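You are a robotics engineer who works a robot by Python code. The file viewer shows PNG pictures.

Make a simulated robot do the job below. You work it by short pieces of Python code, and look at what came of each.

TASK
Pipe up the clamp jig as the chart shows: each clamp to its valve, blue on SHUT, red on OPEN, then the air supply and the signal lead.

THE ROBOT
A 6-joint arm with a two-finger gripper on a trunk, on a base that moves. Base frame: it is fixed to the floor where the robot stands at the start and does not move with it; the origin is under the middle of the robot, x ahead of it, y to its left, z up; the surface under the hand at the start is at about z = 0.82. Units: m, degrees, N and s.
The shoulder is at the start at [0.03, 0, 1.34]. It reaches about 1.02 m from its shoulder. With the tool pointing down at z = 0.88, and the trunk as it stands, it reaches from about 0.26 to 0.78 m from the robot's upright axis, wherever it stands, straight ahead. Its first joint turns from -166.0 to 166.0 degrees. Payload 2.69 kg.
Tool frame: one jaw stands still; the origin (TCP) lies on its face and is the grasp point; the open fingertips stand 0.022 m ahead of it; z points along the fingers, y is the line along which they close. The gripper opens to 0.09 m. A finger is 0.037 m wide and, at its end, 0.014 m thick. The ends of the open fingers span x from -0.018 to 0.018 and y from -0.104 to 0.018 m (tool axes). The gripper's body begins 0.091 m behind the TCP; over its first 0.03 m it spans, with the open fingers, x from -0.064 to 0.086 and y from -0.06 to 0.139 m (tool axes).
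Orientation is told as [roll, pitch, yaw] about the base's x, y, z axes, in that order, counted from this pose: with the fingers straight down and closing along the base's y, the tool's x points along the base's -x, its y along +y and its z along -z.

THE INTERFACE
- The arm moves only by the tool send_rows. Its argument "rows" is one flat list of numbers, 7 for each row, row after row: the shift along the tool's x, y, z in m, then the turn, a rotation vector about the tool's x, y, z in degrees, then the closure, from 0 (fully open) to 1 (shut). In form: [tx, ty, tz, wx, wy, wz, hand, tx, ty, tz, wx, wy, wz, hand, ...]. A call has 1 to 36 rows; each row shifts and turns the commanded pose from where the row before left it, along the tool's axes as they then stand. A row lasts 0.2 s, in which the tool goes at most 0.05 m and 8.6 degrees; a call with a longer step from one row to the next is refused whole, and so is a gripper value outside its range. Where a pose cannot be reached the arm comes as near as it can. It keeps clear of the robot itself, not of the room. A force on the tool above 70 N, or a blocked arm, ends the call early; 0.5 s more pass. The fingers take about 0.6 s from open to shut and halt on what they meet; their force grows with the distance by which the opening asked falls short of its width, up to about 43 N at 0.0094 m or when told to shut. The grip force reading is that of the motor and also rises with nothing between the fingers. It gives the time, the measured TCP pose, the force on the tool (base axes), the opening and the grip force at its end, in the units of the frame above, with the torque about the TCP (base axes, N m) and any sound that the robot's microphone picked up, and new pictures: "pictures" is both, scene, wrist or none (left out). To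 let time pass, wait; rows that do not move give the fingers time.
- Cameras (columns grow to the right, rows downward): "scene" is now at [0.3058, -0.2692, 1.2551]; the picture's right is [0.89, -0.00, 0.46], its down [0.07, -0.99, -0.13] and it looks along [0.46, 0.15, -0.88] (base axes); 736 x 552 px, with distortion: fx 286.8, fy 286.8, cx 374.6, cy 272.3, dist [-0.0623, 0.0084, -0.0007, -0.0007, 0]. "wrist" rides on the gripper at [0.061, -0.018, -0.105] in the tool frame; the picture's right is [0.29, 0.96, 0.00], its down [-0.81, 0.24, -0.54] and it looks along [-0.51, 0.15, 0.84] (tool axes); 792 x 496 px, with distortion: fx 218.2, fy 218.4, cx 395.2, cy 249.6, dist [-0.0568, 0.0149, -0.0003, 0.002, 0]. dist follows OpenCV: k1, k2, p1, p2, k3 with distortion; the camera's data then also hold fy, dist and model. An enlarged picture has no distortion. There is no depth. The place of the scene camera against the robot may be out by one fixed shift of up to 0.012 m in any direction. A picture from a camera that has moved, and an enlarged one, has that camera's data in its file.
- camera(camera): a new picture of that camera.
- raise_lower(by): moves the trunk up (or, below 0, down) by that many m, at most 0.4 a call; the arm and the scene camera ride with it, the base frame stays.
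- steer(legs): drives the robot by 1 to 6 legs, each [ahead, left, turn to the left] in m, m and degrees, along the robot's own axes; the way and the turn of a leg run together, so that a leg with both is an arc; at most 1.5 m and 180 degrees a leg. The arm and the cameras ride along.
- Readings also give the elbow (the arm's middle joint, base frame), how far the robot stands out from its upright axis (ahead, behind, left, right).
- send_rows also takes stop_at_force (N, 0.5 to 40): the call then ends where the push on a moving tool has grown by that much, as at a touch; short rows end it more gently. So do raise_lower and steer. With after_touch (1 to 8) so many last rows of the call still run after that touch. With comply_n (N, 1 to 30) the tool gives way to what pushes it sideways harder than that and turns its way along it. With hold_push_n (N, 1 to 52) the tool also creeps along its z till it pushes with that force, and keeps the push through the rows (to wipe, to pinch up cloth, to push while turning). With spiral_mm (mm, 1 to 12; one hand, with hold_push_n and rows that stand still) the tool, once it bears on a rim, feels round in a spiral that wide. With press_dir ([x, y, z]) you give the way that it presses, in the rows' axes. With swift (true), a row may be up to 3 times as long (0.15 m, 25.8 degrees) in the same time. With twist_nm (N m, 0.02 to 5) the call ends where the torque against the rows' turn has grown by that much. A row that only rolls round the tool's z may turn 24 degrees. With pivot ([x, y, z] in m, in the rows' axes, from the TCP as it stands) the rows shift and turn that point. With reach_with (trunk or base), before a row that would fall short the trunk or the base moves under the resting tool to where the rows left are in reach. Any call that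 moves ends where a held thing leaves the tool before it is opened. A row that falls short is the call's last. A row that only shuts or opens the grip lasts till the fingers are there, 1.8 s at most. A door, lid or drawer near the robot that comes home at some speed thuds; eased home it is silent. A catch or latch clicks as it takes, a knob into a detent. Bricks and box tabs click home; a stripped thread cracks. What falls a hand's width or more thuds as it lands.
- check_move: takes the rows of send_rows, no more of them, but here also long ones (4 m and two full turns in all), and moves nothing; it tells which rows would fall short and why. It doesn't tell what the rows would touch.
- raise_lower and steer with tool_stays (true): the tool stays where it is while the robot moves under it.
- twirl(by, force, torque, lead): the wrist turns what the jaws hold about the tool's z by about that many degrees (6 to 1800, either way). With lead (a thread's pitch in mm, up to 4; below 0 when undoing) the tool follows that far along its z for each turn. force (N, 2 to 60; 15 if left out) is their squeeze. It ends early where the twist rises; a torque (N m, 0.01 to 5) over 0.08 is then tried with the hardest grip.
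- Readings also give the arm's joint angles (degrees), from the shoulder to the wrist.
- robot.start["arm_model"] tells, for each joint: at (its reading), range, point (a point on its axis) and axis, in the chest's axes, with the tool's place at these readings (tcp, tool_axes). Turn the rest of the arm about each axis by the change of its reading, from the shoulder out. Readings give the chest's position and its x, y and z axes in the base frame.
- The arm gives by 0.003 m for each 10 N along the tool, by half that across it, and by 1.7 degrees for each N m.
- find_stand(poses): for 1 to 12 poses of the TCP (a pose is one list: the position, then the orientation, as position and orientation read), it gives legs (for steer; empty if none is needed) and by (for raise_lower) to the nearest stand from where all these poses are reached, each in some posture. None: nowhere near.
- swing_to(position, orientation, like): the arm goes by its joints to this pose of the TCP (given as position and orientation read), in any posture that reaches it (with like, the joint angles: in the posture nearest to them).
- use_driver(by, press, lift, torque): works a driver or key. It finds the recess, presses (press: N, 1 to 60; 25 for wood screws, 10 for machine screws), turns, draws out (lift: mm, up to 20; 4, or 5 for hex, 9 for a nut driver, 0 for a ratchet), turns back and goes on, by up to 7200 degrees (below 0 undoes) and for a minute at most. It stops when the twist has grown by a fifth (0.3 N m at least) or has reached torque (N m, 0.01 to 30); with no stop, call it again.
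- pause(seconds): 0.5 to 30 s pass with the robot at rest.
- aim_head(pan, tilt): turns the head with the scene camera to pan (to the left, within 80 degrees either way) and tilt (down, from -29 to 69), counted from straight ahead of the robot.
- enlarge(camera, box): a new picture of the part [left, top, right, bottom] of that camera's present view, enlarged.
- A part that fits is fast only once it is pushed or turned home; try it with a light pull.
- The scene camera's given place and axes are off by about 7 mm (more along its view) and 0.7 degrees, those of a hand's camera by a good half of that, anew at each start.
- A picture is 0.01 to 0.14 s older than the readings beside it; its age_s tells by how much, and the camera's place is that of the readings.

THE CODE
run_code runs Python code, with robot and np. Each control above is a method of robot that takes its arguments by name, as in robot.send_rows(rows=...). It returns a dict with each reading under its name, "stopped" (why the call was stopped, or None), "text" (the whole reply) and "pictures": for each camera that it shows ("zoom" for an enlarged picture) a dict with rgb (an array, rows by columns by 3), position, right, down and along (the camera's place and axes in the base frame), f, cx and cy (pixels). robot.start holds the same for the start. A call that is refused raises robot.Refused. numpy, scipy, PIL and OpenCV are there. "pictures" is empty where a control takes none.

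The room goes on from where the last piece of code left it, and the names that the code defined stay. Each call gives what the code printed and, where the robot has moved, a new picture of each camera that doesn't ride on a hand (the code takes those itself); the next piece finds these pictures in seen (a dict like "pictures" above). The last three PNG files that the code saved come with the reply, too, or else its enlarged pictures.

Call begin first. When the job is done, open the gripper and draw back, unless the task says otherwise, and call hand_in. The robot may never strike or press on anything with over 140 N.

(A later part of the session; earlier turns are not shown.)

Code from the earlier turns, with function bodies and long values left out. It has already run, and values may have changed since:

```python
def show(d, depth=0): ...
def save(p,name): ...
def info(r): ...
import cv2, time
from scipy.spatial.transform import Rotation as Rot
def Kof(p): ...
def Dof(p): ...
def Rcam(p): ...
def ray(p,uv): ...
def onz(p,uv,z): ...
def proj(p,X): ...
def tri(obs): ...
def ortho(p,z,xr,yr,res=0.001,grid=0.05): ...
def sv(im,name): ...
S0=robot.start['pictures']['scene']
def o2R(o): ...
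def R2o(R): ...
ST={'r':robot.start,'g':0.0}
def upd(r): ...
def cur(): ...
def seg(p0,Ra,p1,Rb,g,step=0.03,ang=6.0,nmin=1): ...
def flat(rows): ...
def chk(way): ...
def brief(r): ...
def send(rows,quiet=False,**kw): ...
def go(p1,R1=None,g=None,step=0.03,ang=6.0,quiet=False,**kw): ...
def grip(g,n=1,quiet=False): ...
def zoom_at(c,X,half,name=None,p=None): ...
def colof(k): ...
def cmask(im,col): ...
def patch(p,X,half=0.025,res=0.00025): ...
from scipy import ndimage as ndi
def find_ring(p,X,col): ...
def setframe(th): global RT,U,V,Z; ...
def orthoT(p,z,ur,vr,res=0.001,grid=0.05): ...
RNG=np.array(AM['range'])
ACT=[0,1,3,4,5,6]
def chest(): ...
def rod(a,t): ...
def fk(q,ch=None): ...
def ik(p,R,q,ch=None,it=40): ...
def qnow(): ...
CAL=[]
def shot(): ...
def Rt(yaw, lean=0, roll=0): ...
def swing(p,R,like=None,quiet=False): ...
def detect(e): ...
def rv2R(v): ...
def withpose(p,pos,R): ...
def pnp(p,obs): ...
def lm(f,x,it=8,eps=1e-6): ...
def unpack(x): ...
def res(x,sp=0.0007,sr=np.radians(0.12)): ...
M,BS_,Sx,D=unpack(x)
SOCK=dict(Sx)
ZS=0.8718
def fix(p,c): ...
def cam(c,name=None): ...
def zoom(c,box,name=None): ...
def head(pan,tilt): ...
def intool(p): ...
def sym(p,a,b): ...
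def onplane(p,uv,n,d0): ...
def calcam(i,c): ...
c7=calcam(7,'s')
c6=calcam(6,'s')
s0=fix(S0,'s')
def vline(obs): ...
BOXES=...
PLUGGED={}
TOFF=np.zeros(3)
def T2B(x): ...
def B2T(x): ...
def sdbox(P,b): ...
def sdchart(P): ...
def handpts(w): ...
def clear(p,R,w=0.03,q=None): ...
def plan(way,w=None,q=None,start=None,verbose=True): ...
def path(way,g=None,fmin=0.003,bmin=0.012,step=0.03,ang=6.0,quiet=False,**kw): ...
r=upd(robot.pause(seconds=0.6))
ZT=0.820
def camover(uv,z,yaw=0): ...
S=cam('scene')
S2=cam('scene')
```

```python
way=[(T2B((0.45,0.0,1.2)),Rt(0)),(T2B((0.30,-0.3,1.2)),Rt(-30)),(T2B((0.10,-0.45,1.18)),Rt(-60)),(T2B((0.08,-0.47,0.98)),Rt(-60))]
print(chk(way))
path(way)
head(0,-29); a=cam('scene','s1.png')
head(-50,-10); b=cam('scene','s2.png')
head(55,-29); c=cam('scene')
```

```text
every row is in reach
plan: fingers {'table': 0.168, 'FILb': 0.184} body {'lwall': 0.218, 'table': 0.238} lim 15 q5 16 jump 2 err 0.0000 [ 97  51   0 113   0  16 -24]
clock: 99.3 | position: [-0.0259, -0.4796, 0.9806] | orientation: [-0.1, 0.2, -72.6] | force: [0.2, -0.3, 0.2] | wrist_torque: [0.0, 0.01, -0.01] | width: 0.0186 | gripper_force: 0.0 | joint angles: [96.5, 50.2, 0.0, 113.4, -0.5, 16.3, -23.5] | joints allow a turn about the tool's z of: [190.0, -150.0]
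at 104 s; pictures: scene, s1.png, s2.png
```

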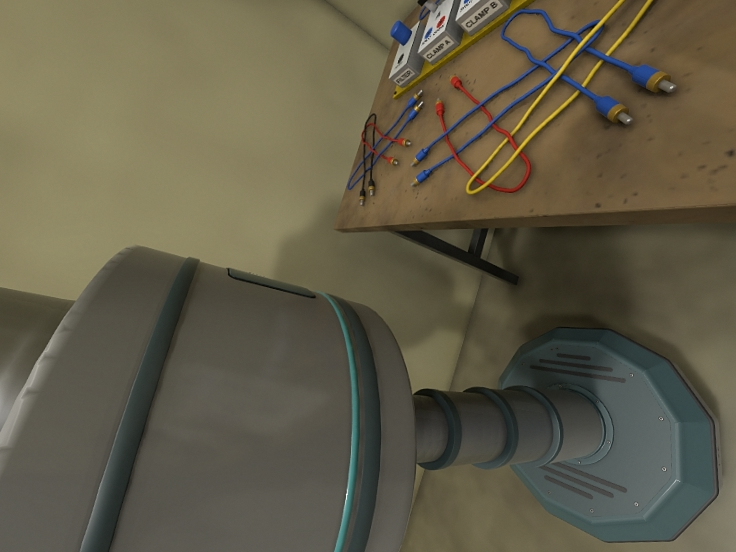

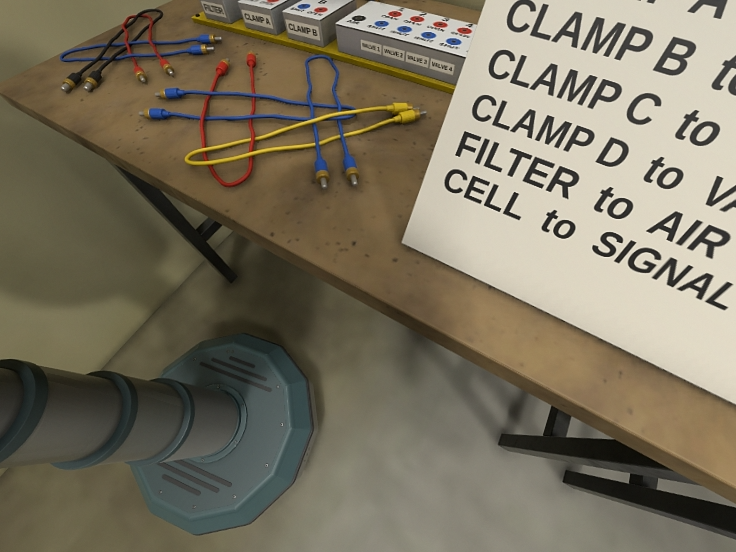

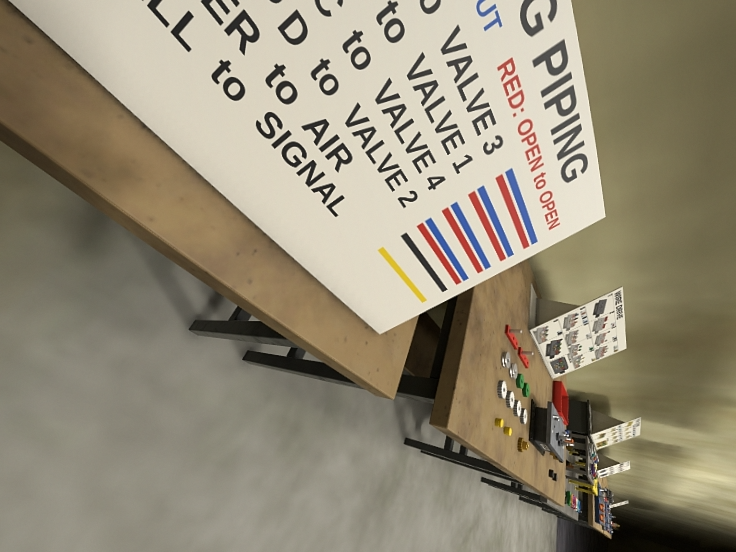

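```python
print('legs',B2T(onz(a,(232,280),0)),B2T(onz(a,(500,443),0)))
head(0,0)
path([(T2B((0.10,-0.45,1.18)),Rt(-60)),(T2B((0.30,-0.3,1.2)),Rt(-30)),(T2B((0.45,-0.05,1.15)),Rt(0))],quiet=True)
r=upd(robot.steer(legs=[[0,0,-12.8],[0.13,-0.05,0]])); print(r['text'])
S=cam('scene')
print(B2T(list(r['robot x, y, heading'][:2])+[0]))
def jigfit(p):
    out={}
    for k,X in SOCK.items():
        if k in PLUGGED: continue
        f=find_ring(p,X,colof(k))
        if f: out[k]=f[2]-X
    return out
print({k:np.round(v[:2]*1e3,1).tolist() for k,v in jigfit(S).items()})
print({k:np.round(v[:2]*1e3,1).tolist() for k,v in jigfit(cam('wrist')).items()})
```

```text
legs [0.3878 0.4071 0.    ] [ 0.3817 -0.7712  0.    ]
clock: 114.6
position: [0.5069, -0.3134, 1.1512]
orientation: [-0.2, 0.0, -25.2]
force: [-0.2, -0.7, -0.3]
wrist_torque: [-0.02, 0.0, 0.01]
width: 0.0186
gripper_force: 0.1
joint angles: [20.1, 24.1, 0.0, 125.7, -0.4, 29.9, -7.0]
elbow: [0.3167, -0.1912, 1.6928]
trunk travel left (down, up): [-0.409, 0.131]
robot x, y, heading: [0.1167, -0.079, -12.6]
stands out: [0.505, 0.27, 0.27, 0.27]
chest position: [0.1187, -0.0792, 1.3401]
chest axes: [[0.9764, -0.2158, -0.0023], [0.2158, 0.9764, 0.0007], [0.0021, -0.0012, 1.0]]
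head pan, tilt: [0.1, 0.1]
[ 0.1312 -0.0514  0.    ]
{'AS': [-0.0, 0.2], 'AO': [-0.1, 0.2], 'BS': [-0.1, 0.3], 'BO': [-0.1, 0.3], 'AIR': [-0.1, 0.3], 'S1': [-0.2, 0.3], 'S2': [-0.2, 0.3], 'S3': [-0.2, 0.3], 'S4': [-0.3, 0.3], 'O1': [-0.1, 0.2], 'O2': [-0.2, 0.2], 'O3': [-0.2, 0.3], 'O4': [-0.3, 0.3], 'SIG': [-0.3, 0.3], 'CS': [-0.5, 0.3], 'CO': [-0.6, 0.1]}
{'FIL': [3.0, 1.5], 'AS': [2.9, 0.7], 'AO': [2.7, 0.6], 'BS': [2.6, 0.4], 'BO': [2.6, 0.3], 'AIR': [2.7, -0.1], 'S3': [2.3, -0.3], 'O3': [2.4, -0.5], 'DS': [1.8, -1.1], 'DO': [1.8, -1.2], 'CELL': [1.5, -1.5]}
at 115 s; pictures: scene
```

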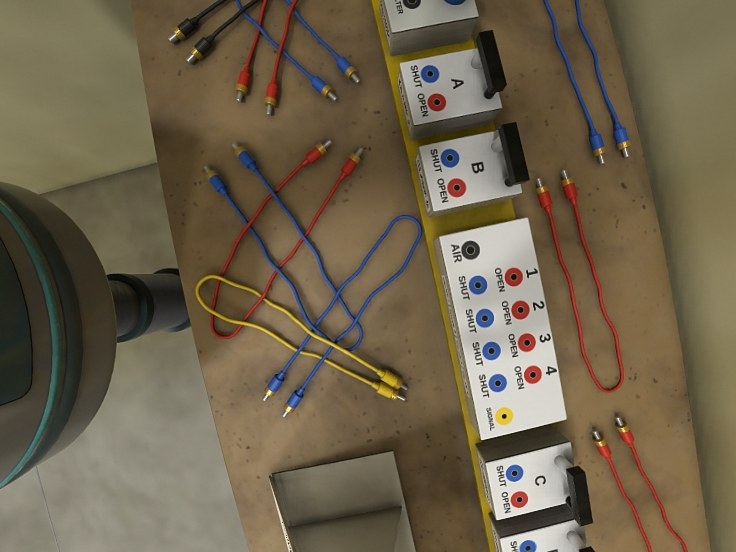

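```python
def handpts(w):
    F=[];B=[]
    for x in(-.012,0,.012):
        for z in np.arange(.0155,-.035,-.01): F.append((x,.007,z,.0065))
        for z in np.arange(-.04,-.1,-.012): F.append((x*.9,.012+(-.04-z)*.2,z,.012))
        a=np.array([-(w+.009),.010-max(0,w-.03)*.3]);b=np.array([-.063,-.07])
        for t in np.linspace(0,1,9): c=a+(b-a)*t;F.append((x*.85,c[0],c[1],.009+.008*t))
    for z in(-.116,-.14,-.17):
        for a in np.arange(0,360,30): B.append((.039*np.cos(np.radians(a)),.039*np.sin(np.radians(a)),z,.026))
    B+=[(.062,-.018,-.116,.026),(.062,-.018,-.14,.026),(0,.07,-.16,.035),(0,0,-.2,.05)]
    pa,ti=np.radians(ST['r']['head pan, tilt']); dv=np.array([np.sin(pa)*np.cos(ti),-np.sin(ti),np.cos(pa)*np.cos(ti)])
    for l,r in((.085,.028),(.06,.03),(.03,.033),(0,.038)): B.append(tuple(np.array([0,.113,-.157])+l*dv)+(r,))
    return np.array(F),np.array(B)
def dirT(deg): return U*np.cos(np.radians(deg))+V*np.sin(np.radians(deg))
def pscore(im,col):
    f=im.astype(np.float32)+3; R,G,B=f[...,0],f[...,1],f[...,2]; sg=lambda x:1/(1+np.exp(-np.clip(x,-30,30)))
    if col=='b': return sg((B/R-1.25)*10)
    if col=='r': return sg((R/G-2.1)*6)
    if col=='y': return sg((G/R-0.8)*40)*sg((G/B-2.0)*6)
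    if col=='k': return sg((B/R-0.8)*30)*sg((90-R)/8)
def rect(s0,s1,t0,t1): 
    a,b=np.meshgrid(np.arange(s0,s1+.01,.5),np.arange(t0,t1+.01,.5)); return np.c_[a.ravel(),b.ravel()]*1e-3
# s=0 is the barrel's middle (26 mm long); colour from -13 to +5, brass to +13, pin to +25
TIN=np.vstack([rect(-12.5,4.5,-7.5,7.5),rect(-21,-13.5,-3,3),rect(-30,-22,-1.5,1.5)])
TOUT=np.vstack([rect(-12.5,4.5,9,11),rect(-12.5,4.5,-11,-9),rect(5.5,9,-8,8),rect(-22,-14,6,9),rect(-22,-14,-9,-6),rect(-30,-23,3.5,6),rect(-30,-23,-6,-3.5)])
def findplug(p,uv,ang,col,z=None,span=0.012,aspan=30):
    z=ZT+0.008 if z is None else z
    res_=0.00025;hf=0.05; im=orthoT(p,z,(uv[0]-hf,uv[0]+hf),(uv[1]-hf,uv[1]+hf),res_,0); sc=cv2.GaussianBlur(pscore(im,col),(0,0),1.5)
    def pix(x,P):
        c,s=np.cos(x[2]),np.sin(x[2]); u=x[0]+P[:,0]*c-P[:,1]*s; v=x[1]+P[:,0]*s+P[:,1]*c
        return np.array([(hf-u)/res_,(hf-v)/res_])
    def f(x,k=1): return -(ndi.map_coordinates(sc,pix(x,TIN[::k]),order=1).sum()-ndi.map_coordinates(sc,pix(x,TOUT[::k]),order=1).sum())/len(TIN[::k])
    g=[(a,b,np.radians(ang+c)) for a in np.arange(-span,span+1e-6,.002) for b in np.arange(-span,span+1e-6,.002) for c in np.arange(-aspan,aspan+1,10)]
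    x=np.array(min(g,key=lambda x:f(x,7)))
    from scipy.optimize import minimize
    s=minimize(lambda y:f(x+y*[.001,.001,.05]),np.zeros(3),method='Nelder-Mead',options=dict(initial_simplex=np.vstack([np.zeros(3),np.eye(3)]),xatol=.02)); x=x+s.x*[.001,.001,.05]
    O=np.array([(-13,-8),(13,-8),(13,-3),(25,-3),(25,3),(13,3),(13,8),(-13,8),(-13,5),(-22,3.5),(-22,-3.5),(-13,-5)])*1e-3
    im=im.copy(); cv2.polylines(im,[np.round(pix(x,O)[::-1].T*8).astype(np.int32)],True,(0,255,0),1,cv2.LINE_AA,3)
    return dict(uv=np.array(uv)+x[:2],ang=float(np.degrees(x[2])),score=-s.fun,im=im,z=z)
path([camover((0.58,0.19),0.95,45)],quiet=True)
S=cam('scene'); Zp=zoom_at('scene',T2B((0.59,0.19,ZT)),160,None,S)
a=findplug(Zp,(0.57,0.185),-57,'b'); b=findplug(Zp,(0.605,0.205),-60,'b')
for x in(a,b): print(x['uv'],x['ang'],x['score'])
sv(np.hstack([a['im'],b['im']]),'p.png')
```

```text
[0.5744 0.1743] -55.475672212144026 0.9425544142723083
[0.6122 0.1932] -62.99764648294605 0.9421688318252563
at 118 s; pictures: scene, p.png
```

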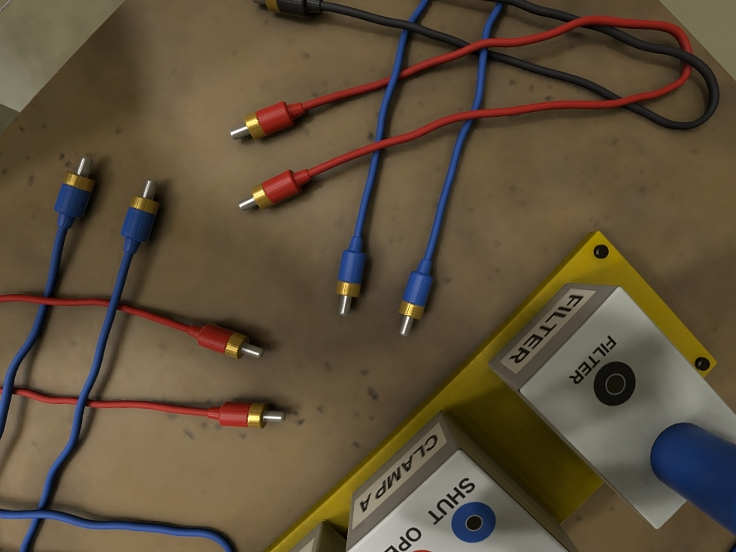

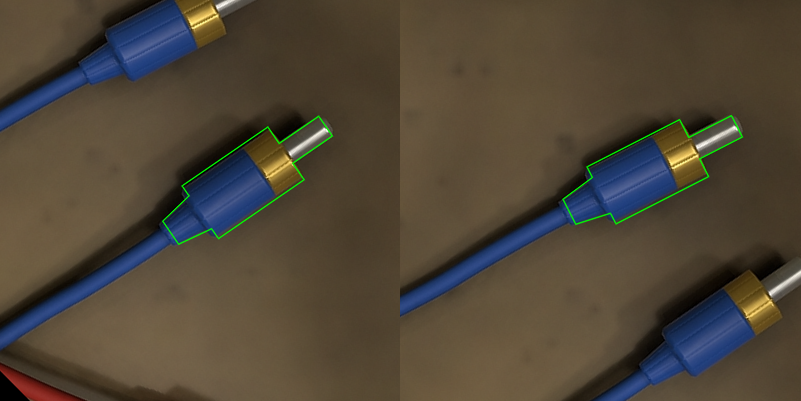

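```python
def settle(p,R,n=2,tol=0.0006,**kw):
    for i in range(n):
        q,Q=cur()
        if np.linalg.norm(p-q)<tol and np.degrees(Rot.from_matrix(Q.T@R).magnitude())<0.5: break
        go(p,R,quiet=True,**kw)
    return cur()[0]-p
ZPICK=0.8430
def pickpose(pl,xg=0.008,gap=0.002,flip=False):
    R=Rt(pl['ang']+(0 if flip else 180)); c=T2B((*pl['uv'],ZPICK))
    return c-xg*dirT(pl['ang'])+(0.0075+gap)*R[:,1],R
PL=a; p,R=pickpose(PL)
path([(p+[0,0,0.09],R),(p+[0,0,0.025],R)],g=0.75)
print(settle(p+[0,0,0.025],R))
def drawplug(im,cam_,c,d,n=None,color=(0,255,0)):
    d=d/np.linalg.norm(d); v=c-cam_['position']; n=np.cross(d,v); n/=np.linalg.norm(n)
    O=np.array([(-13,-7.5),(13,-7.5),(13,-3),(25,-3),(25,3),(13,3),(13,7.5),(-13,7.5)])*1e-3
    cv2.polylines(im,[np.round(proj(cam_,c+O[:,:1]*d+O[:,1:]*n)*8).astype(np.int32)],True,color,1,cv2.LINE_AA,3)
w1=zoom('wrist',[290,140,470,290]); im1=w1['rgb'].copy(); drawplug(im1,w1,T2B((*PL['uv'],ZT+0.0075)),dirT(PL['ang']))
r=go(p,R,step=0.003,stop_at_force=5)
w2=zoom('wrist',[290,140,470,290])
sv(np.hstack([im1,w2['rgb']]),'p.png')
```

```text
plan: fingers {'table': 0.026, 'Ab': 0.054} body {'table': 0.092, 'Ab': 0.101} lim 32 q5 5 jump 5 err 0.0001 [-29  65   0 110   1   5 -97]
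clock: 122.1 | position: [0.5874, 0.0492, 0.8684] | orientation: [0.3, -0.2, 111.6] | force: [-1.0, 0.6, 0.7] | wrist_torque: [0.0, -0.03, 0.02] | width: 0.0224 | gripper_force: 0.0 | joint angles: [-28.9, 64.7, 0.0, 110.0, 1.9, 5.4, -97.2] | joints allow a turn about the tool's z of: [270.0, -80.0]
[ 0.0005 -0.0017 -0.0013]
clock: 125.3 | position: [0.5873, 0.0482, 0.8445] | orientation: [0.3, 0.3, 111.9] | force: [0.2, 0.5, 0.6] | wrist_torque: [-0.03, 0.0, -0.01] | width: 0.0224 | gripper_force: 0.0 | joint angles: [-29.2, 68.1, 0.0, 107.8, -4.0, 4.0, -91.0] | joints allow a turn about the tool's z of: [270.0, -80.0]
at 125 s; pictures: scene, p.png
```

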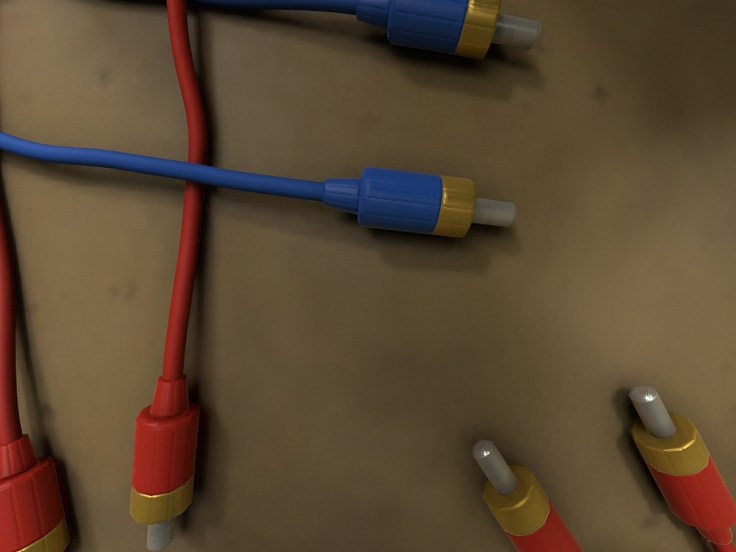

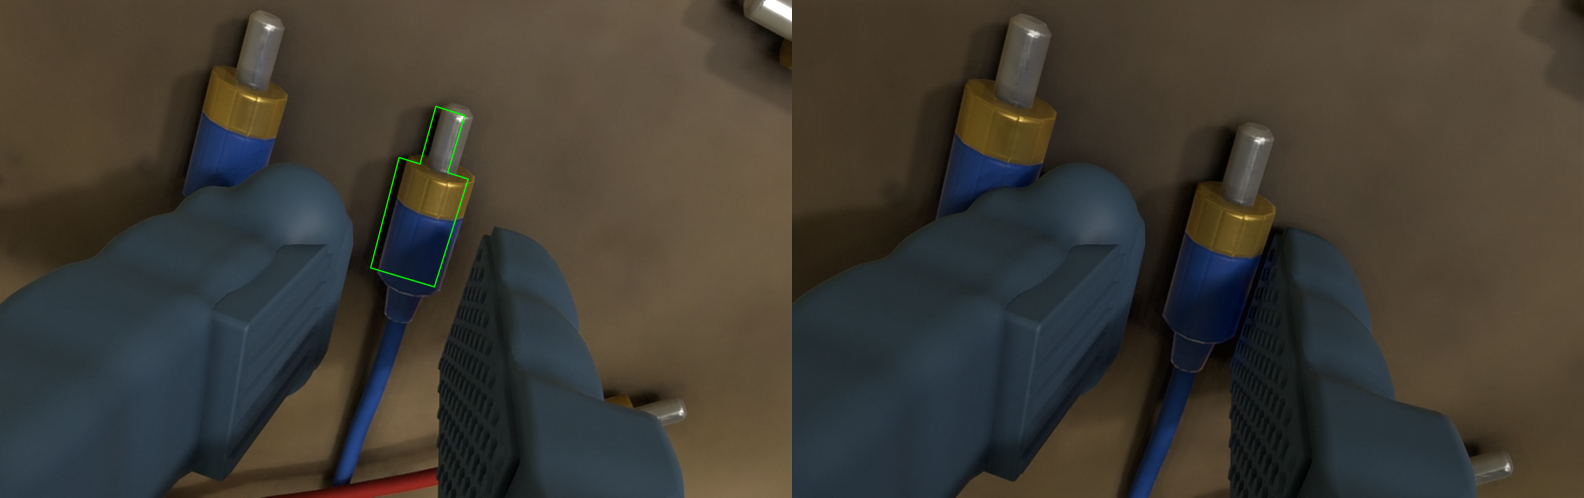

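```python
def rel(dp,g=None,step=0.03,n=1,quiet=True,**kw):
    # shift in base axes from the commanded pose
    _,R=cur(); dp=np.array(dp,float); n=int(max(n,np.ceil(np.linalg.norm(dp)/step)))
    return send([list(R.T@dp/n)+[0,0,0,ST['g'] if g is None else g]]*n,quiet=quiet,**kw)
r=rel([0,0,-0.005],step=0.0005,stop_at_force=3,quiet=False)
rel([0,0,0.0007])
grip(0.87,2); w1=zoom('wrist',[290,140,470,290])
grip(1.0,2)
rel([0,0,0.03],step=0.01,quiet=False)
w2=zoom('wrist',[290,140,470,290])
sv(np.hstack([w1['rgb'],w2['rgb']]),'p.png')
```

```text
clock: 127.0 | position: [0.5876, 0.0488, 0.8423] | orientation: [0.3, 0.3, 111.9] | force: [-0.2, -0.7, 1.0] | wrist_torque: [0.0, -0.03, 0.01] | width: 0.0224 | gripper_force: 0.1 | joint angles: [-29.3, 68.4, 0.0, 107.6, -4.0, 4.0, -90.9] | joints allow a turn about the tool's z of: [270.0, -90.0] | stopped in row 6: the force on the tool changed by as much as was asked; the commanded pose now lies on the row's line, as far along as the tool got
clock: 128.2 | position: [0.5885, 0.0491, 0.8423] | orientation: [0.4, 0.3, 111.9] | force: [0.3, -0.1, 0.9] | mean force: [0.14, -0.1, 0.25] | wrist_torque: [0.0, -0.02, -0.02] | width: 0.0115 | gripper_force: 0.7 | joint angles: [-29.2, 68.3, 0.0, 107.5, -4.0, 4.2, -91.0] | joints allow a turn about the tool's z of: [270.0, -80.0]
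clock: 129.2 | position: [0.5883, 0.0483, 0.8412] | orientation: [0.2, 0.3, 111.8] | force: [-0.4, 0.0, 0.4] | mean force: [0.1, -0.02, 0.05] | wrist_torque: [0.01, 0.04, 0.01] | width: 0.0099 | gripper_force: 38.2 | joint angles: [-29.2, 68.4, 0.0, 107.5, -4.0, 4.2, -91.0] | joints allow a turn about the tool's z of: [270.0, -80.0]
clock: 130.2 | position: [0.5894, 0.0474, 0.8733] | orientation: [0.2, 0.3, 111.8] | force: [-0.1, 0.5, -0.7] | wrist_torque: [0.0, -0.01, 0.0] | width: 0.0099 | gripper_force: 38.9 | joint angles: [-29.1, 64.1, 0.0, 110.1, -2.9, 5.8, -92.2] | joints allow a turn about the tool's z of: [270.0, -80.0]
at 130 s; pictures: scene, p.png
```

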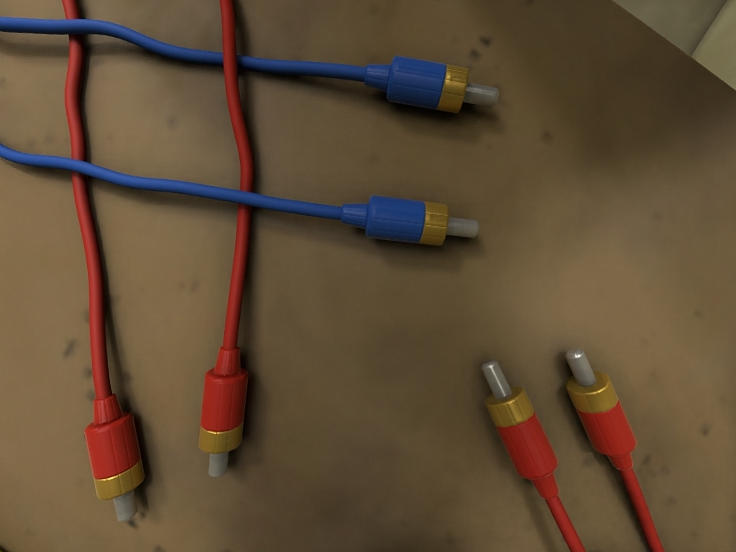

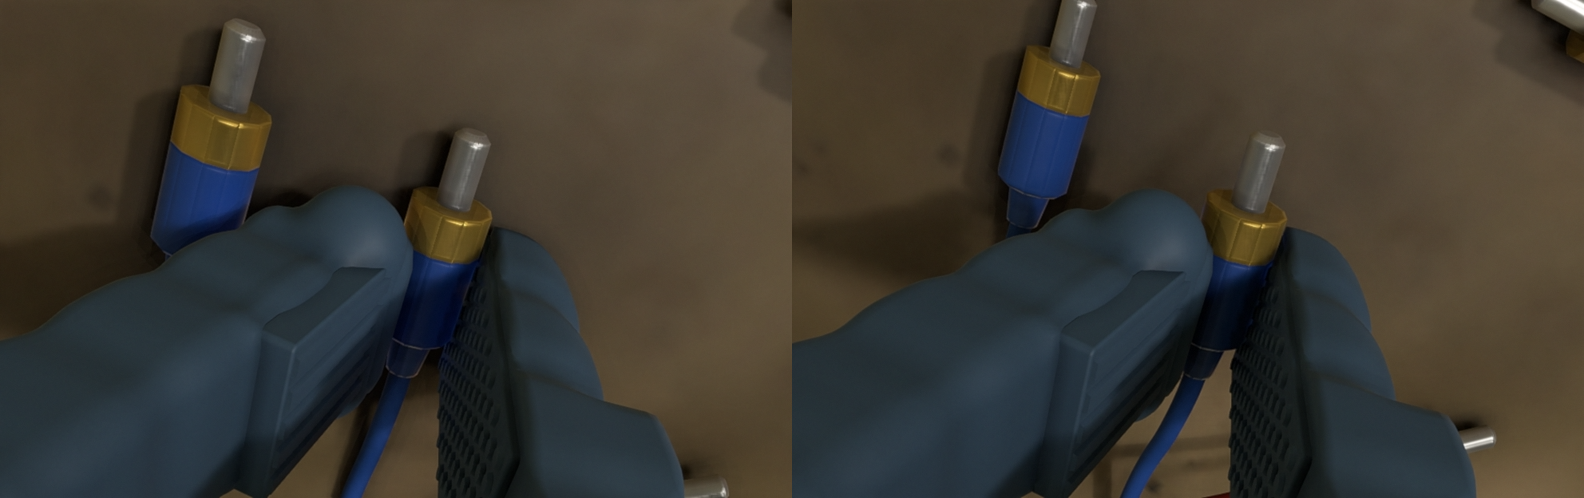

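```python
rel([0,0,0.05],step=0.01)
r=upd(robot.raise_lower(by=-0.17,tool_stays=True)); brief(r); print(r['chest position'])
path([(T2B((0.585,0.10,0.93)),Rt(100)),(T2B((0.59,-0.02,0.95)),Rt(90))],step=0.015,ang=4)
head(-45,0)
```

```text
clock: 134.8 | position: [0.5876, 0.0479, 0.9232] | orientation: [0.2, 0.3, 111.8] | force: [0.5, -0.4, -0.6] | wrist_torque: [0.01, 0.03, 0.0] | width: 0.0099 | gripper_force: 38.7 | joint angles: [-29.2, 34.2, 0.0, 120.1, -0.8, 25.8, -94.3]
[0.1199, -0.0771, 1.1697]
plan: fingers {'Ab': 0.074, 'Bb': 0.077} body {'table': 0.149, 'Ab': 0.153} lim 22 q5 25 jump 2 err 0.0000 [ -3  29   0 125   0  26 -87]
clock: 138.5 | position: [0.571, -0.1506, 0.9484] | orientation: [-0.3, -0.2, 77.7] | force: [0.2, -0.5, -0.5] | wrist_torque: [-0.01, 0.01, -0.03] | width: 0.0099 | gripper_force: 38.2 | joint angles: [-3.4, 28.4, 0.0, 125.7, 0.4, 25.5, -87.1] | joints allow a turn about the tool's z of: [260.0, -80.0]
at 140 s; pictures: scene
```

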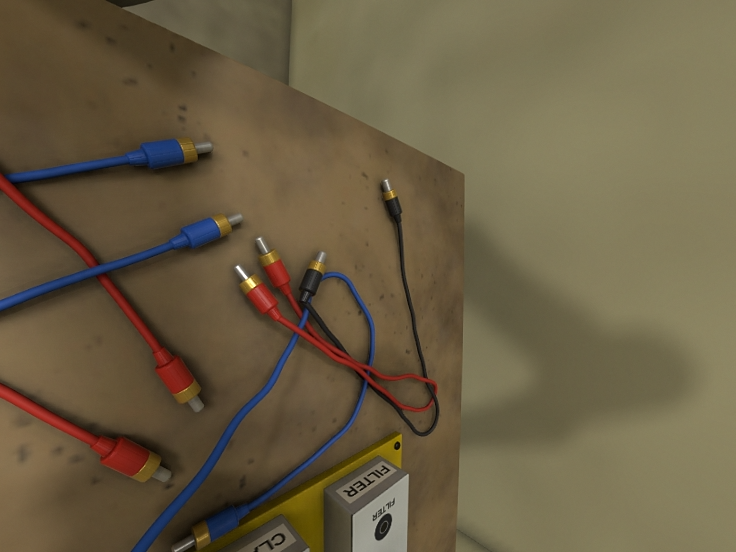

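```python
path([(T2B((0.60,-0.17,1.0)),Rt(90))],step=0.015,ang=4)
cam('scene','s1.png')
path([(T2B((0.62,-0.20,1.15)),Rt(90))],step=0.015,ang=4)
```

```text
plan: fingers {'Bb': 0.086, 'Vb': 0.087} body {'chart': 0.095, 'barB': 0.172} lim 22 q5 26 jump 3 err 0.0000 [  16   25    0  120    0   35 -106]
clock: 143.4 | position: [0.5476, -0.2973, 1.0017] | orientation: [0.2, 0.0, 77.2] | force: [0.6, -0.1, -0.7] | wrist_torque: [0.01, 0.03, 0.0] | width: 0.0099 | gripper_force: 38.8 | joint angles: [15.6, 24.4, 0.0, 120.2, -0.3, 35.4, -104.9] | joints allow a turn about the tool's z of: [270.0, -60.0]
plan: fingers {'chart': 0.128, 'Vb': 0.134} body {'chart': 0.099, 'Vb': 0.235} lim 28 q5 38 jump 2 err 0.0000 [  19   15    0  107    0   58 -109]
clock: 146.4 | position: [0.5601, -0.3307, 1.1484] | orientation: [-0.1, 0.1, 77.2] | force: [0.3, 0.2, -0.9] | wrist_torque: [-0.06, -0.02, 0.0] | width: 0.0099 | gripper_force: 37.6 | joint angles: [18.3, 14.6, 0.0, 107.4, -0.1, 57.8, -107.9] | joints allow a turn about the tool's z of: [280.0, -60.0]
at 146 s; pictures: scene, s1.png
```

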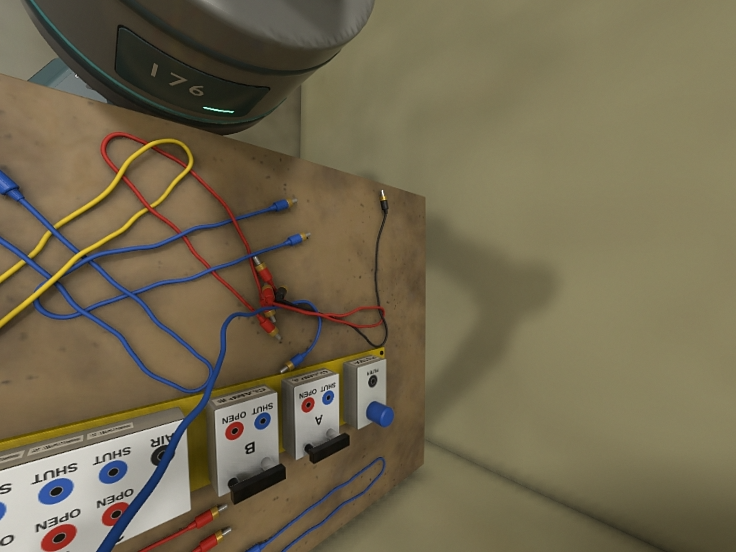

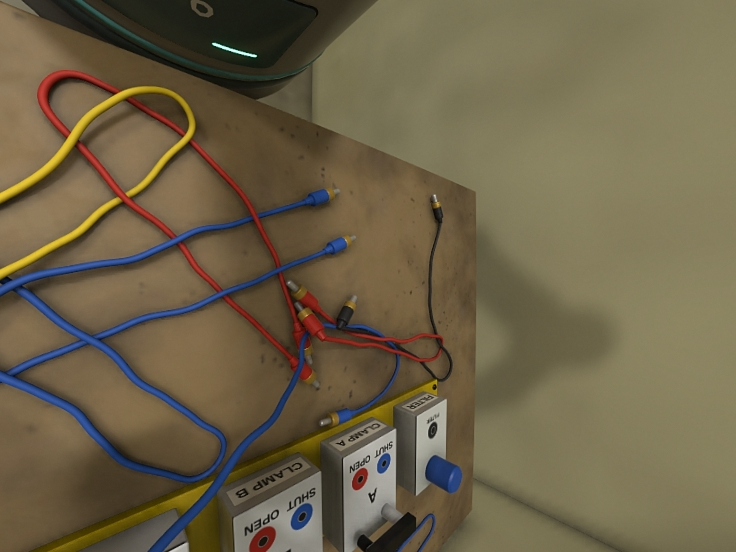

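```python
zoom('scene',[215,235,405,385],'z1.png')
cam('wrist','w1.png');
```

```text
at 147 s; pictures: z1.png, w1.png
```

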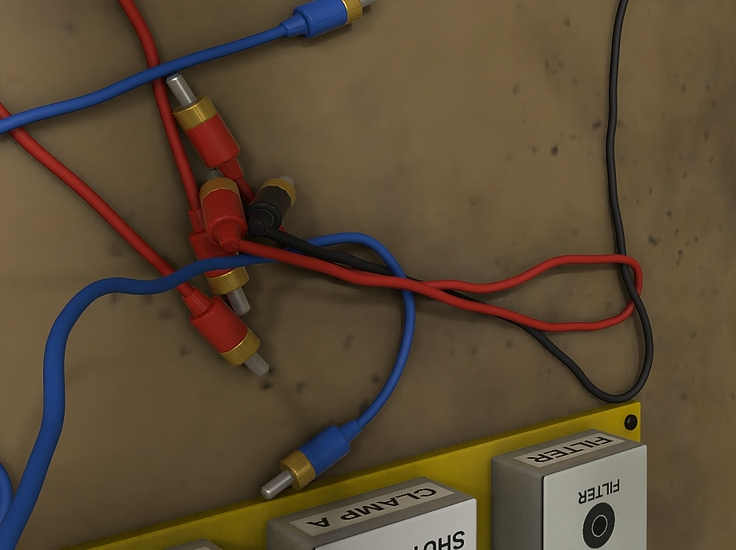

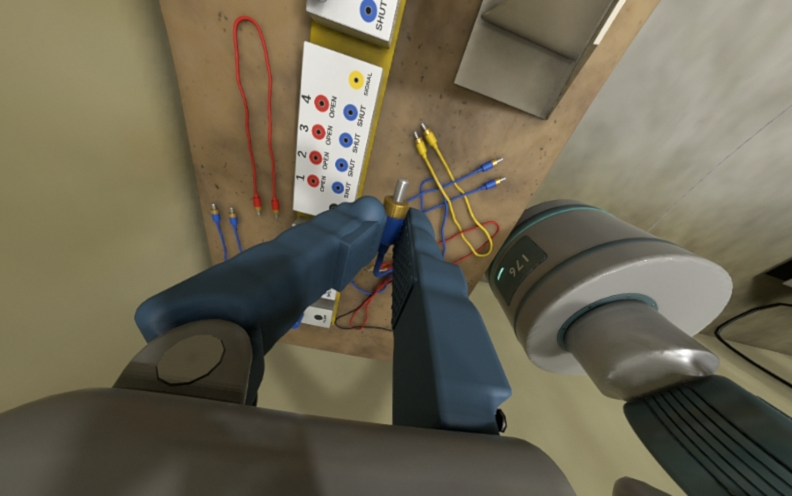

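```python
path([(T2B((0.64,-0.31,1.15)),Rt(90))],step=0.008,ang=4)
S=cam('scene'); zoom_at('scene',T2B((0.57,0.15,ZT)),100,'z1.png',S);
```

```text
plan: fingers {'chart': 0.092, 'barC': 0.237} body {'chart': 0.156, 'wall': 0.305} lim 41 q5 58 jump 2 err 0.0000 [  29   23    0   94    0   62 -119]
clock: 150.6 | position: [0.5557, -0.4449, 1.1507] | orientation: [0.0, -0.2, 77.3] | force: [-0.1, 1.2, -0.4] | wrist_torque: [-0.01, 0.02, -0.01] | width: 0.0099 | gripper_force: 38.5 | joint angles: [29.0, 22.8, 0.0, 94.9, 0.1, 62.2, -118.7] | joints allow a turn about the tool's z of: [290.0, -50.0]
at 151 s; pictures: scene, z1.png
```

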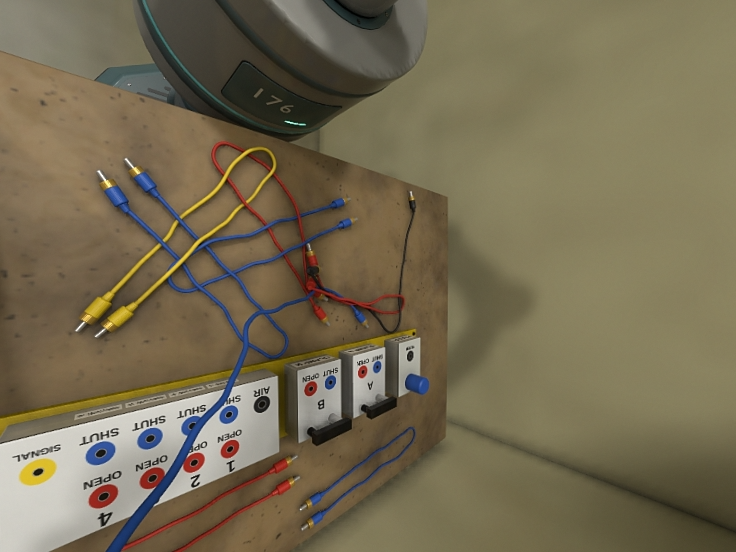

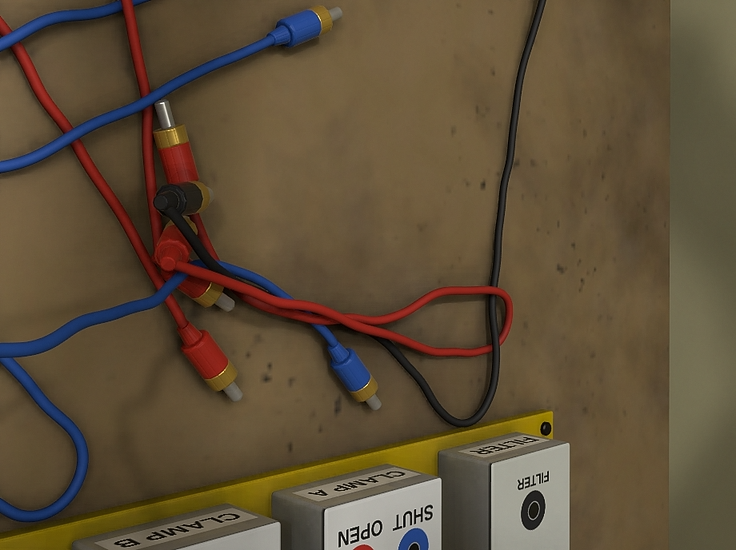

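```python
path([(T2B((0.66,-0.42,1.15)),Rt(90))],step=0.006,ang=4)
S=cam('scene'); zoom_at('scene',T2B((0.57,0.10,ZT)),100,'z1.png',S);
```

```text
plan: fingers {'chart': 0.095, 'barC': 0.229} body {'chart': 0.139, 'wall': 0.285} lim 45 q5 63 jump 3 err 0.0000 [  37   34    0   77    0   69 -127]
clock: 159.8 | position: [0.5526, -0.5541, 1.1504] | orientation: [0.0, -0.2, 77.3] | force: [-0.1, 0.6, -1.3] | wrist_torque: [-0.01, -0.01, 0.03] | width: 0.0099 | gripper_force: 38.6 | joint angles: [36.8, 33.1, 0.0, 78.0, 0.1, 68.8, -126.4] | joints allow a turn about the tool's z of: [290.0, -40.0]
at 160 s; pictures: scene, z1.png
```

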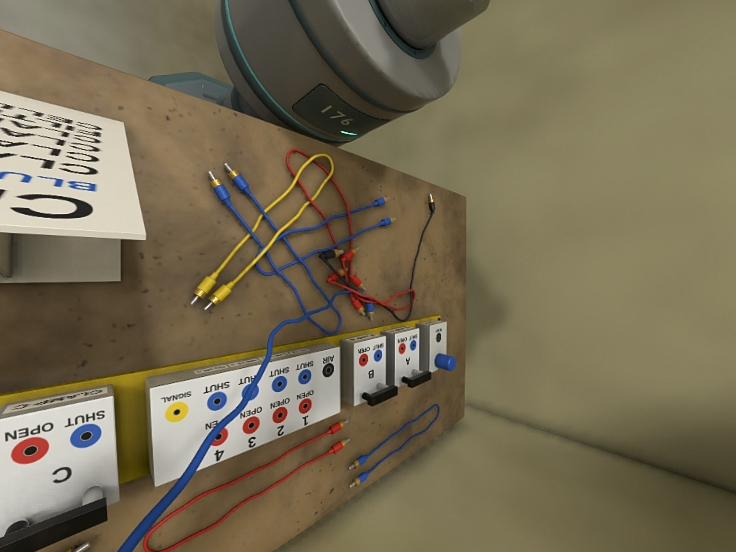

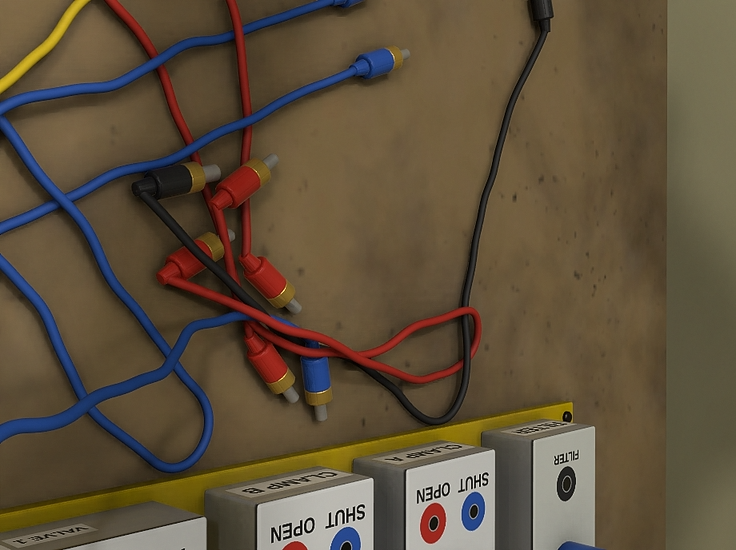

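```python
path([(T2B((0.64,-0.38,1.28)),Rt(90))],step=0.006,ang=4)
S=cam('scene'); zoom_at('scene',T2B((0.57,0.08,ZT+0.03)),80,'z1.png',S);
```

```text
plan: fingers {'chart': 0.116, 'barC': 0.242} body {'chart': 0.152, 'wall': 0.286} lim 32 q5 70 jump 2 err 0.0000 [  35   25    0   72    0   83 -125]
clock: 167.5 | position: [0.5405, -0.5117, 1.2799] | orientation: [0.0, 0.4, 77.1] | force: [1.2, 0.0, -1.0] | wrist_torque: [0.01, -0.02, -0.02] | width: 0.0099 | gripper_force: 38.2 | joint angles: [34.7, 23.9, 0.0, 73.0, -0.3, 82.7, -124.3] | joints allow a turn about the tool's z of: [290.0, -40.0]
at 168 s; pictures: scene, z1.png
```

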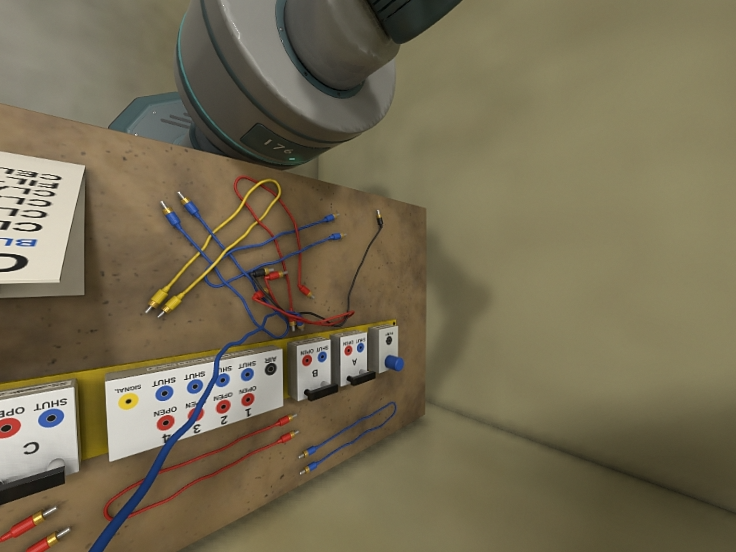

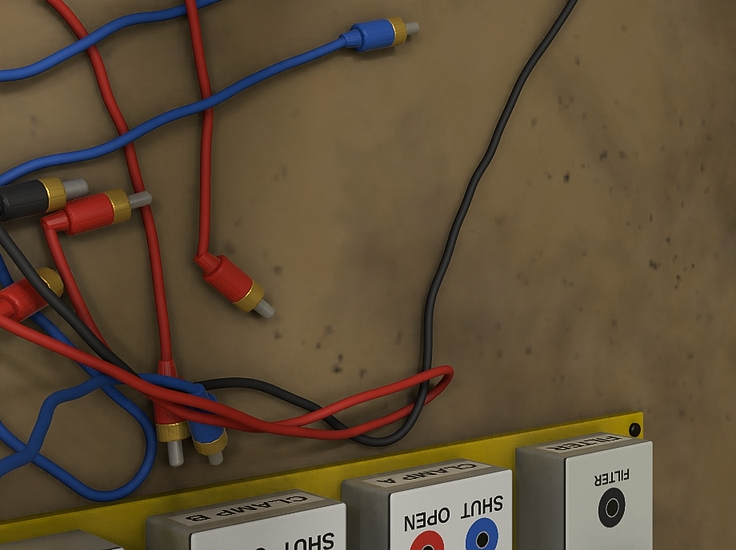

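```python
path([(T2B((0.62,-0.30,1.34)),Rt(90))],step=0.008,ang=4)
r=upd(robot.raise_lower(by=0.15,tool_stays=True))
path([(T2B((0.60,-0.18,1.42)),Rt(90)),(T2B((0.59,-0.10,1.45)),Rt(90))],step=0.008,ang=4)
head(-15,10)
S=cam('scene'); zoom_at('scene',T2B((0.57,0.06,ZT+0.03)),80,'z1.png',S);
```

```text
plan: fingers {'chart': 0.202, 'wall': 0.293} body {'chart': 0.279, 'wall': 0.308} lim 27 q5 83 jump 1 err 0.0001 [  29   16    0   76    0   88 -119]
clock: 172.9 | position: [0.5405, -0.4294, 1.3382] | orientation: [0.1, -0.1, 77.2] | force: [0.4, 0.3, -0.6] | wrist_torque: [-0.01, 0.02, 0.03] | width: 0.0099 | gripper_force: 38.4 | joint angles: [28.9, 15.5, 0.0, 76.1, 0.0, 88.4, -118.5] | joints allow a turn about the tool's z of: [290.0, -50.0]
plan: fingers {'chart': 0.254, 'wall': 0.309} body {'wall': 0.324, 'chart': 0.351} lim 37 q5 67 jump 2 err 0.0000 [  7   2   0  99   0  78 -97]
clock: 182.8 | position: [0.553, -0.2261, 1.4513] | orientation: [0.1, 0.0, 77.2] | force: [0.4, 0.4, -0.6] | wrist_torque: [0.01, 0.05, 0.0] | width: 0.0099 | gripper_force: 38.5 | joint angles: [6.8, 2.0, 0.0, 99.2, 0.0, 78.7, -96.5] | joints allow a turn about the tool's z of: [260.0, -70.0]
at 185 s; pictures: scene, z1.png
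```

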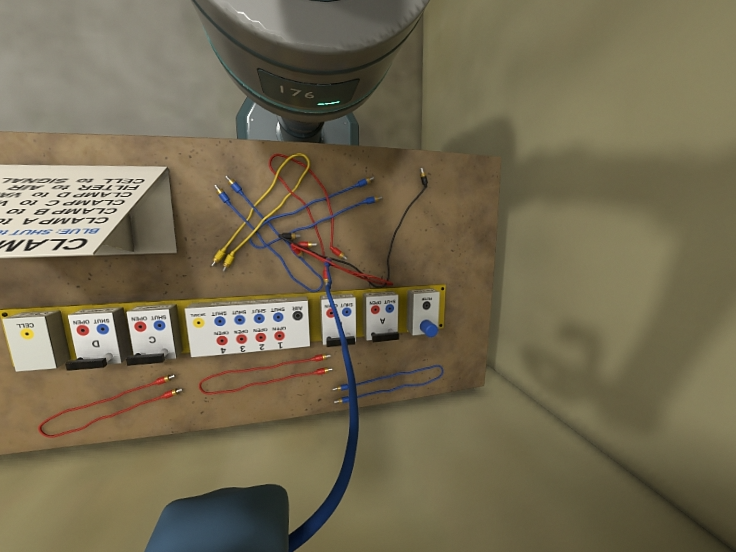

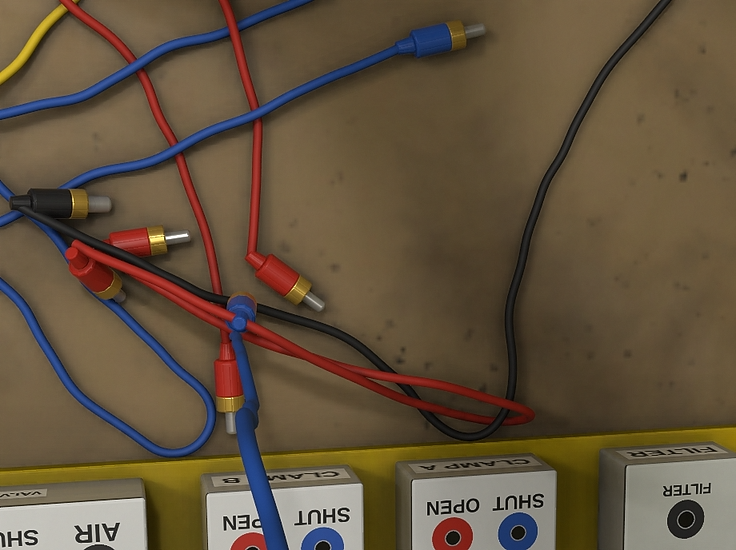

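```python
path([(T2B((0.57,-0.02,1.47)),Rt(90)),(T2B((0.55,-0.02,1.52)),Rt(90))],step=0.006,ang=4)
upd(robot.pause(seconds=1.5))
S=cam('scene'); zoom_at('scene',T2B((0.57,0.06,ZT+0.03)),80,'z1.png',S);
```

```text
plan: fingers {'wall': 0.344, 'chart': 0.419} body {'wall': 0.359, 'chart': 0.497} lim 26 q5 79 jump 2 err 0.0000 [ -3  -4   0  95   0  89 -86]
clock: 190.8 | position: [0.5317, -0.1405, 1.52] | orientation: [-0.4, 0.2, 77.7] | force: [-0.2, 0.1, -1.6] | wrist_torque: [0.0, 0.0, -0.02] | width: 0.0099 | gripper_force: 38.0 | joint angles: [-4.3, -4.1, 0.0, 95.4, -0.2, 88.2, -85.9] | joints allow a turn about the tool's z of: [250.0, -80.0]
at 193 s; pictures: scene, z1.png
```

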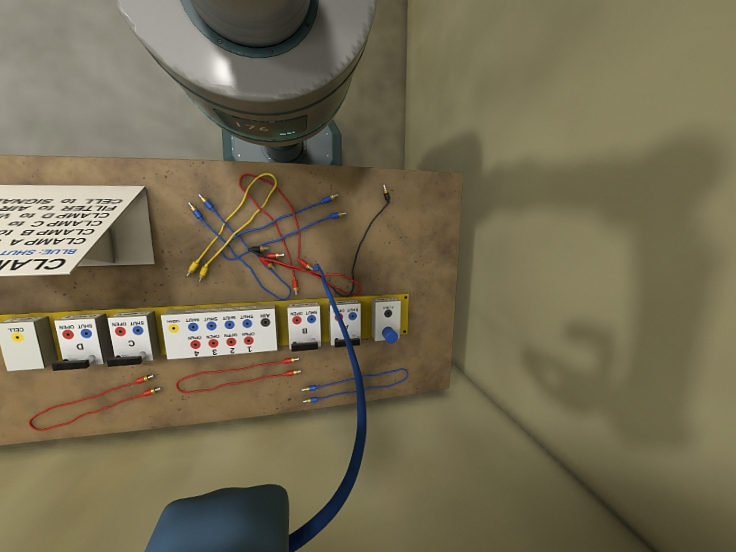

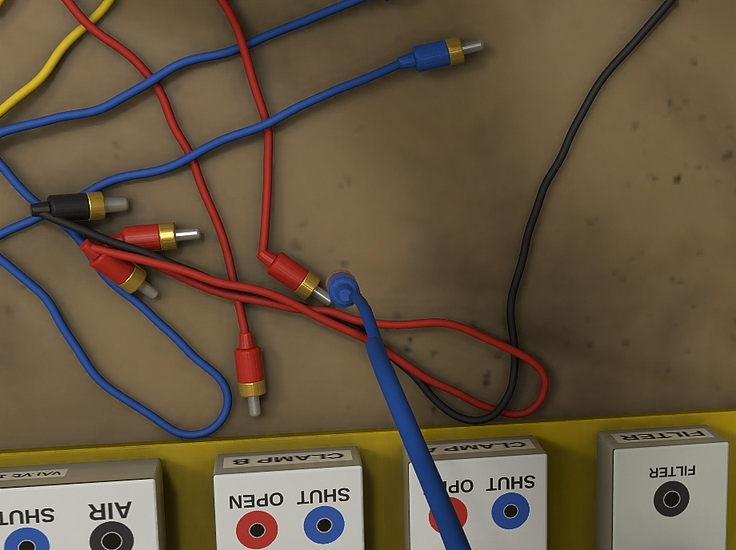

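```python
head(0,0)
path([(T2B((0.50,0.10,1.54)),Rt(90)),(T2B((0.42,0.35,1.54)),Rt(90))],step=0.012)
upd(robot.pause(seconds=2))
S=cam('scene','s1.png')
path([(T2B((0.42,0.35,1.47)),Rt(90)),(T2B((0.52,0.35,1.38)),Rt(90)),(T2B((0.62,0.34,1.22)),Rt(90))],step=0.012)
upd(robot.raise_lower(by=-0.15,tool_stays=True))
path([(T2B((0.68,0.31,1.0)),Rt(90))],step=0.012)
```

```text
plan: fingers {'lwall': 0.193, 'wall': 0.386} body {'lwall': 0.155, 'wall': 0.401} lim 21 q5 89 jump 2 err 0.0000 [-56   9   0  77   0  94 -33]
clock: 206.1 | position: [0.4886, 0.2493, 1.5396] | orientation: [0.3, -0.1, 77.1] | force: [-0.8, 0.5, -1.0] | wrist_torque: [-0.01, 0.03, 0.0] | width: 0.0099 | gripper_force: 37.6 | joint angles: [-56.6, 9.1, 0.0, 77.0, 0.2, 93.8, -32.9] | joints allow a turn about the tool's z of: [200.0, -140.0]
plan: fingers {'lwall': 0.192, 'wall': 0.31} body {'lwall': 0.154, 'wall': 0.325} lim 24 q5 57 jump 3 err 0.0000 [-40  35   0  89   0  57 -50]
clock: 216.3 | position: [0.6773, 0.1955, 1.2198] | orientation: [-0.2, 0.0, 77.2] | force: [0.1, 0.2, 0.0] | wrist_torque: [0.02, 0.01, -0.01] | width: 0.0097 | gripper_force: 38.0 | joint angles: [-40.3, 34.1, 0.0, 89.3, -0.2, 56.3, -49.3] | joints allow a turn about the tool's z of: [220.0, -120.0]
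plan: fingers {'knob': 0.094, 'FILb': 0.111} body {'lwall': 0.166, 'knob': 0.183} lim 41 q5 52 jump 2 err 0.0000 [-34  43   0  84   0  52 -56]
clock: 223.9 | position: [0.7283, 0.1539, 1.0003] | orientation: [-0.1, 0.1, 77.6] | force: [0.1, -0.4, 0.0] | wrist_torque: [-0.02, 0.01, 0.0] | width: 0.0097 | gripper_force: 37.6 | joint angles: [-34.5, 43.1, 0.0, 84.8, -0.1, 51.9, -55.5] | joints allow a turn about the tool's z of: [220.0, -110.0]
at 224 s; pictures: scene, s1.png
```

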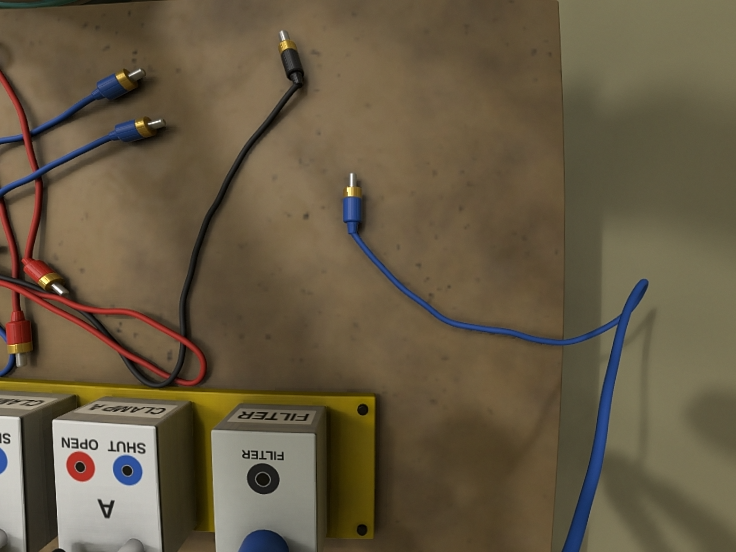

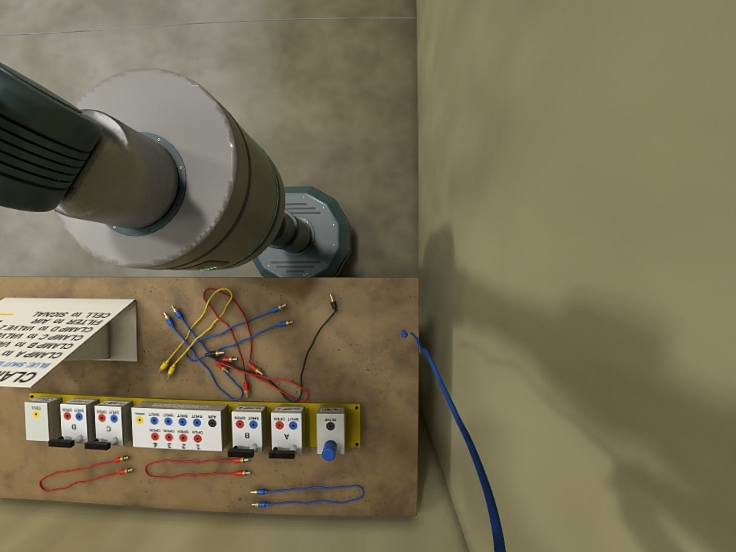

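```python
def inhand_views(name='p.png',model=None,hp=(0,15)):
    if np.abs(np.array(ST['r']['head pan, tilt'])-hp).max()>1: head(*hp)
    w=intool(zoom('wrist',[330,140,462,260]))
    s=intool(cam('scene')); u,v=proj(s,np.array([0.012,-0.007,0.03])); v=min(v,552-62)
    s=intool(zoom('scene',[u-82,v-62,u+82,v+62]))
    showfit(w,s,model,name); return w,s
def showfit(w,s,model,name='p.png'):
    a,b=w['rgb'].copy(),s['rgb'].copy()
    if model is not None:
        drawplug(a,w,*model); drawplug(b,s,*model)
    a=np.vstack([a,np.zeros((b.shape[0]-a.shape[0],a.shape[1],3),np.uint8)]) if a.shape[0]<b.shape[0] else a[:b.shape[0]]
    sv(np.hstack([a,b]),name)
w,s=inhand_views(model=(np.array([0.008,-0.0075,0.0145]),np.array([1.,0,0])))
print(w['rgb'].shape,s['rgb'].shape,s['position'])
```

```text
(498, 792, 3) (550, 736, 3) [ 0.0046  0.0806 -0.0521]
at 225 s; pictures: scene, p.png
```

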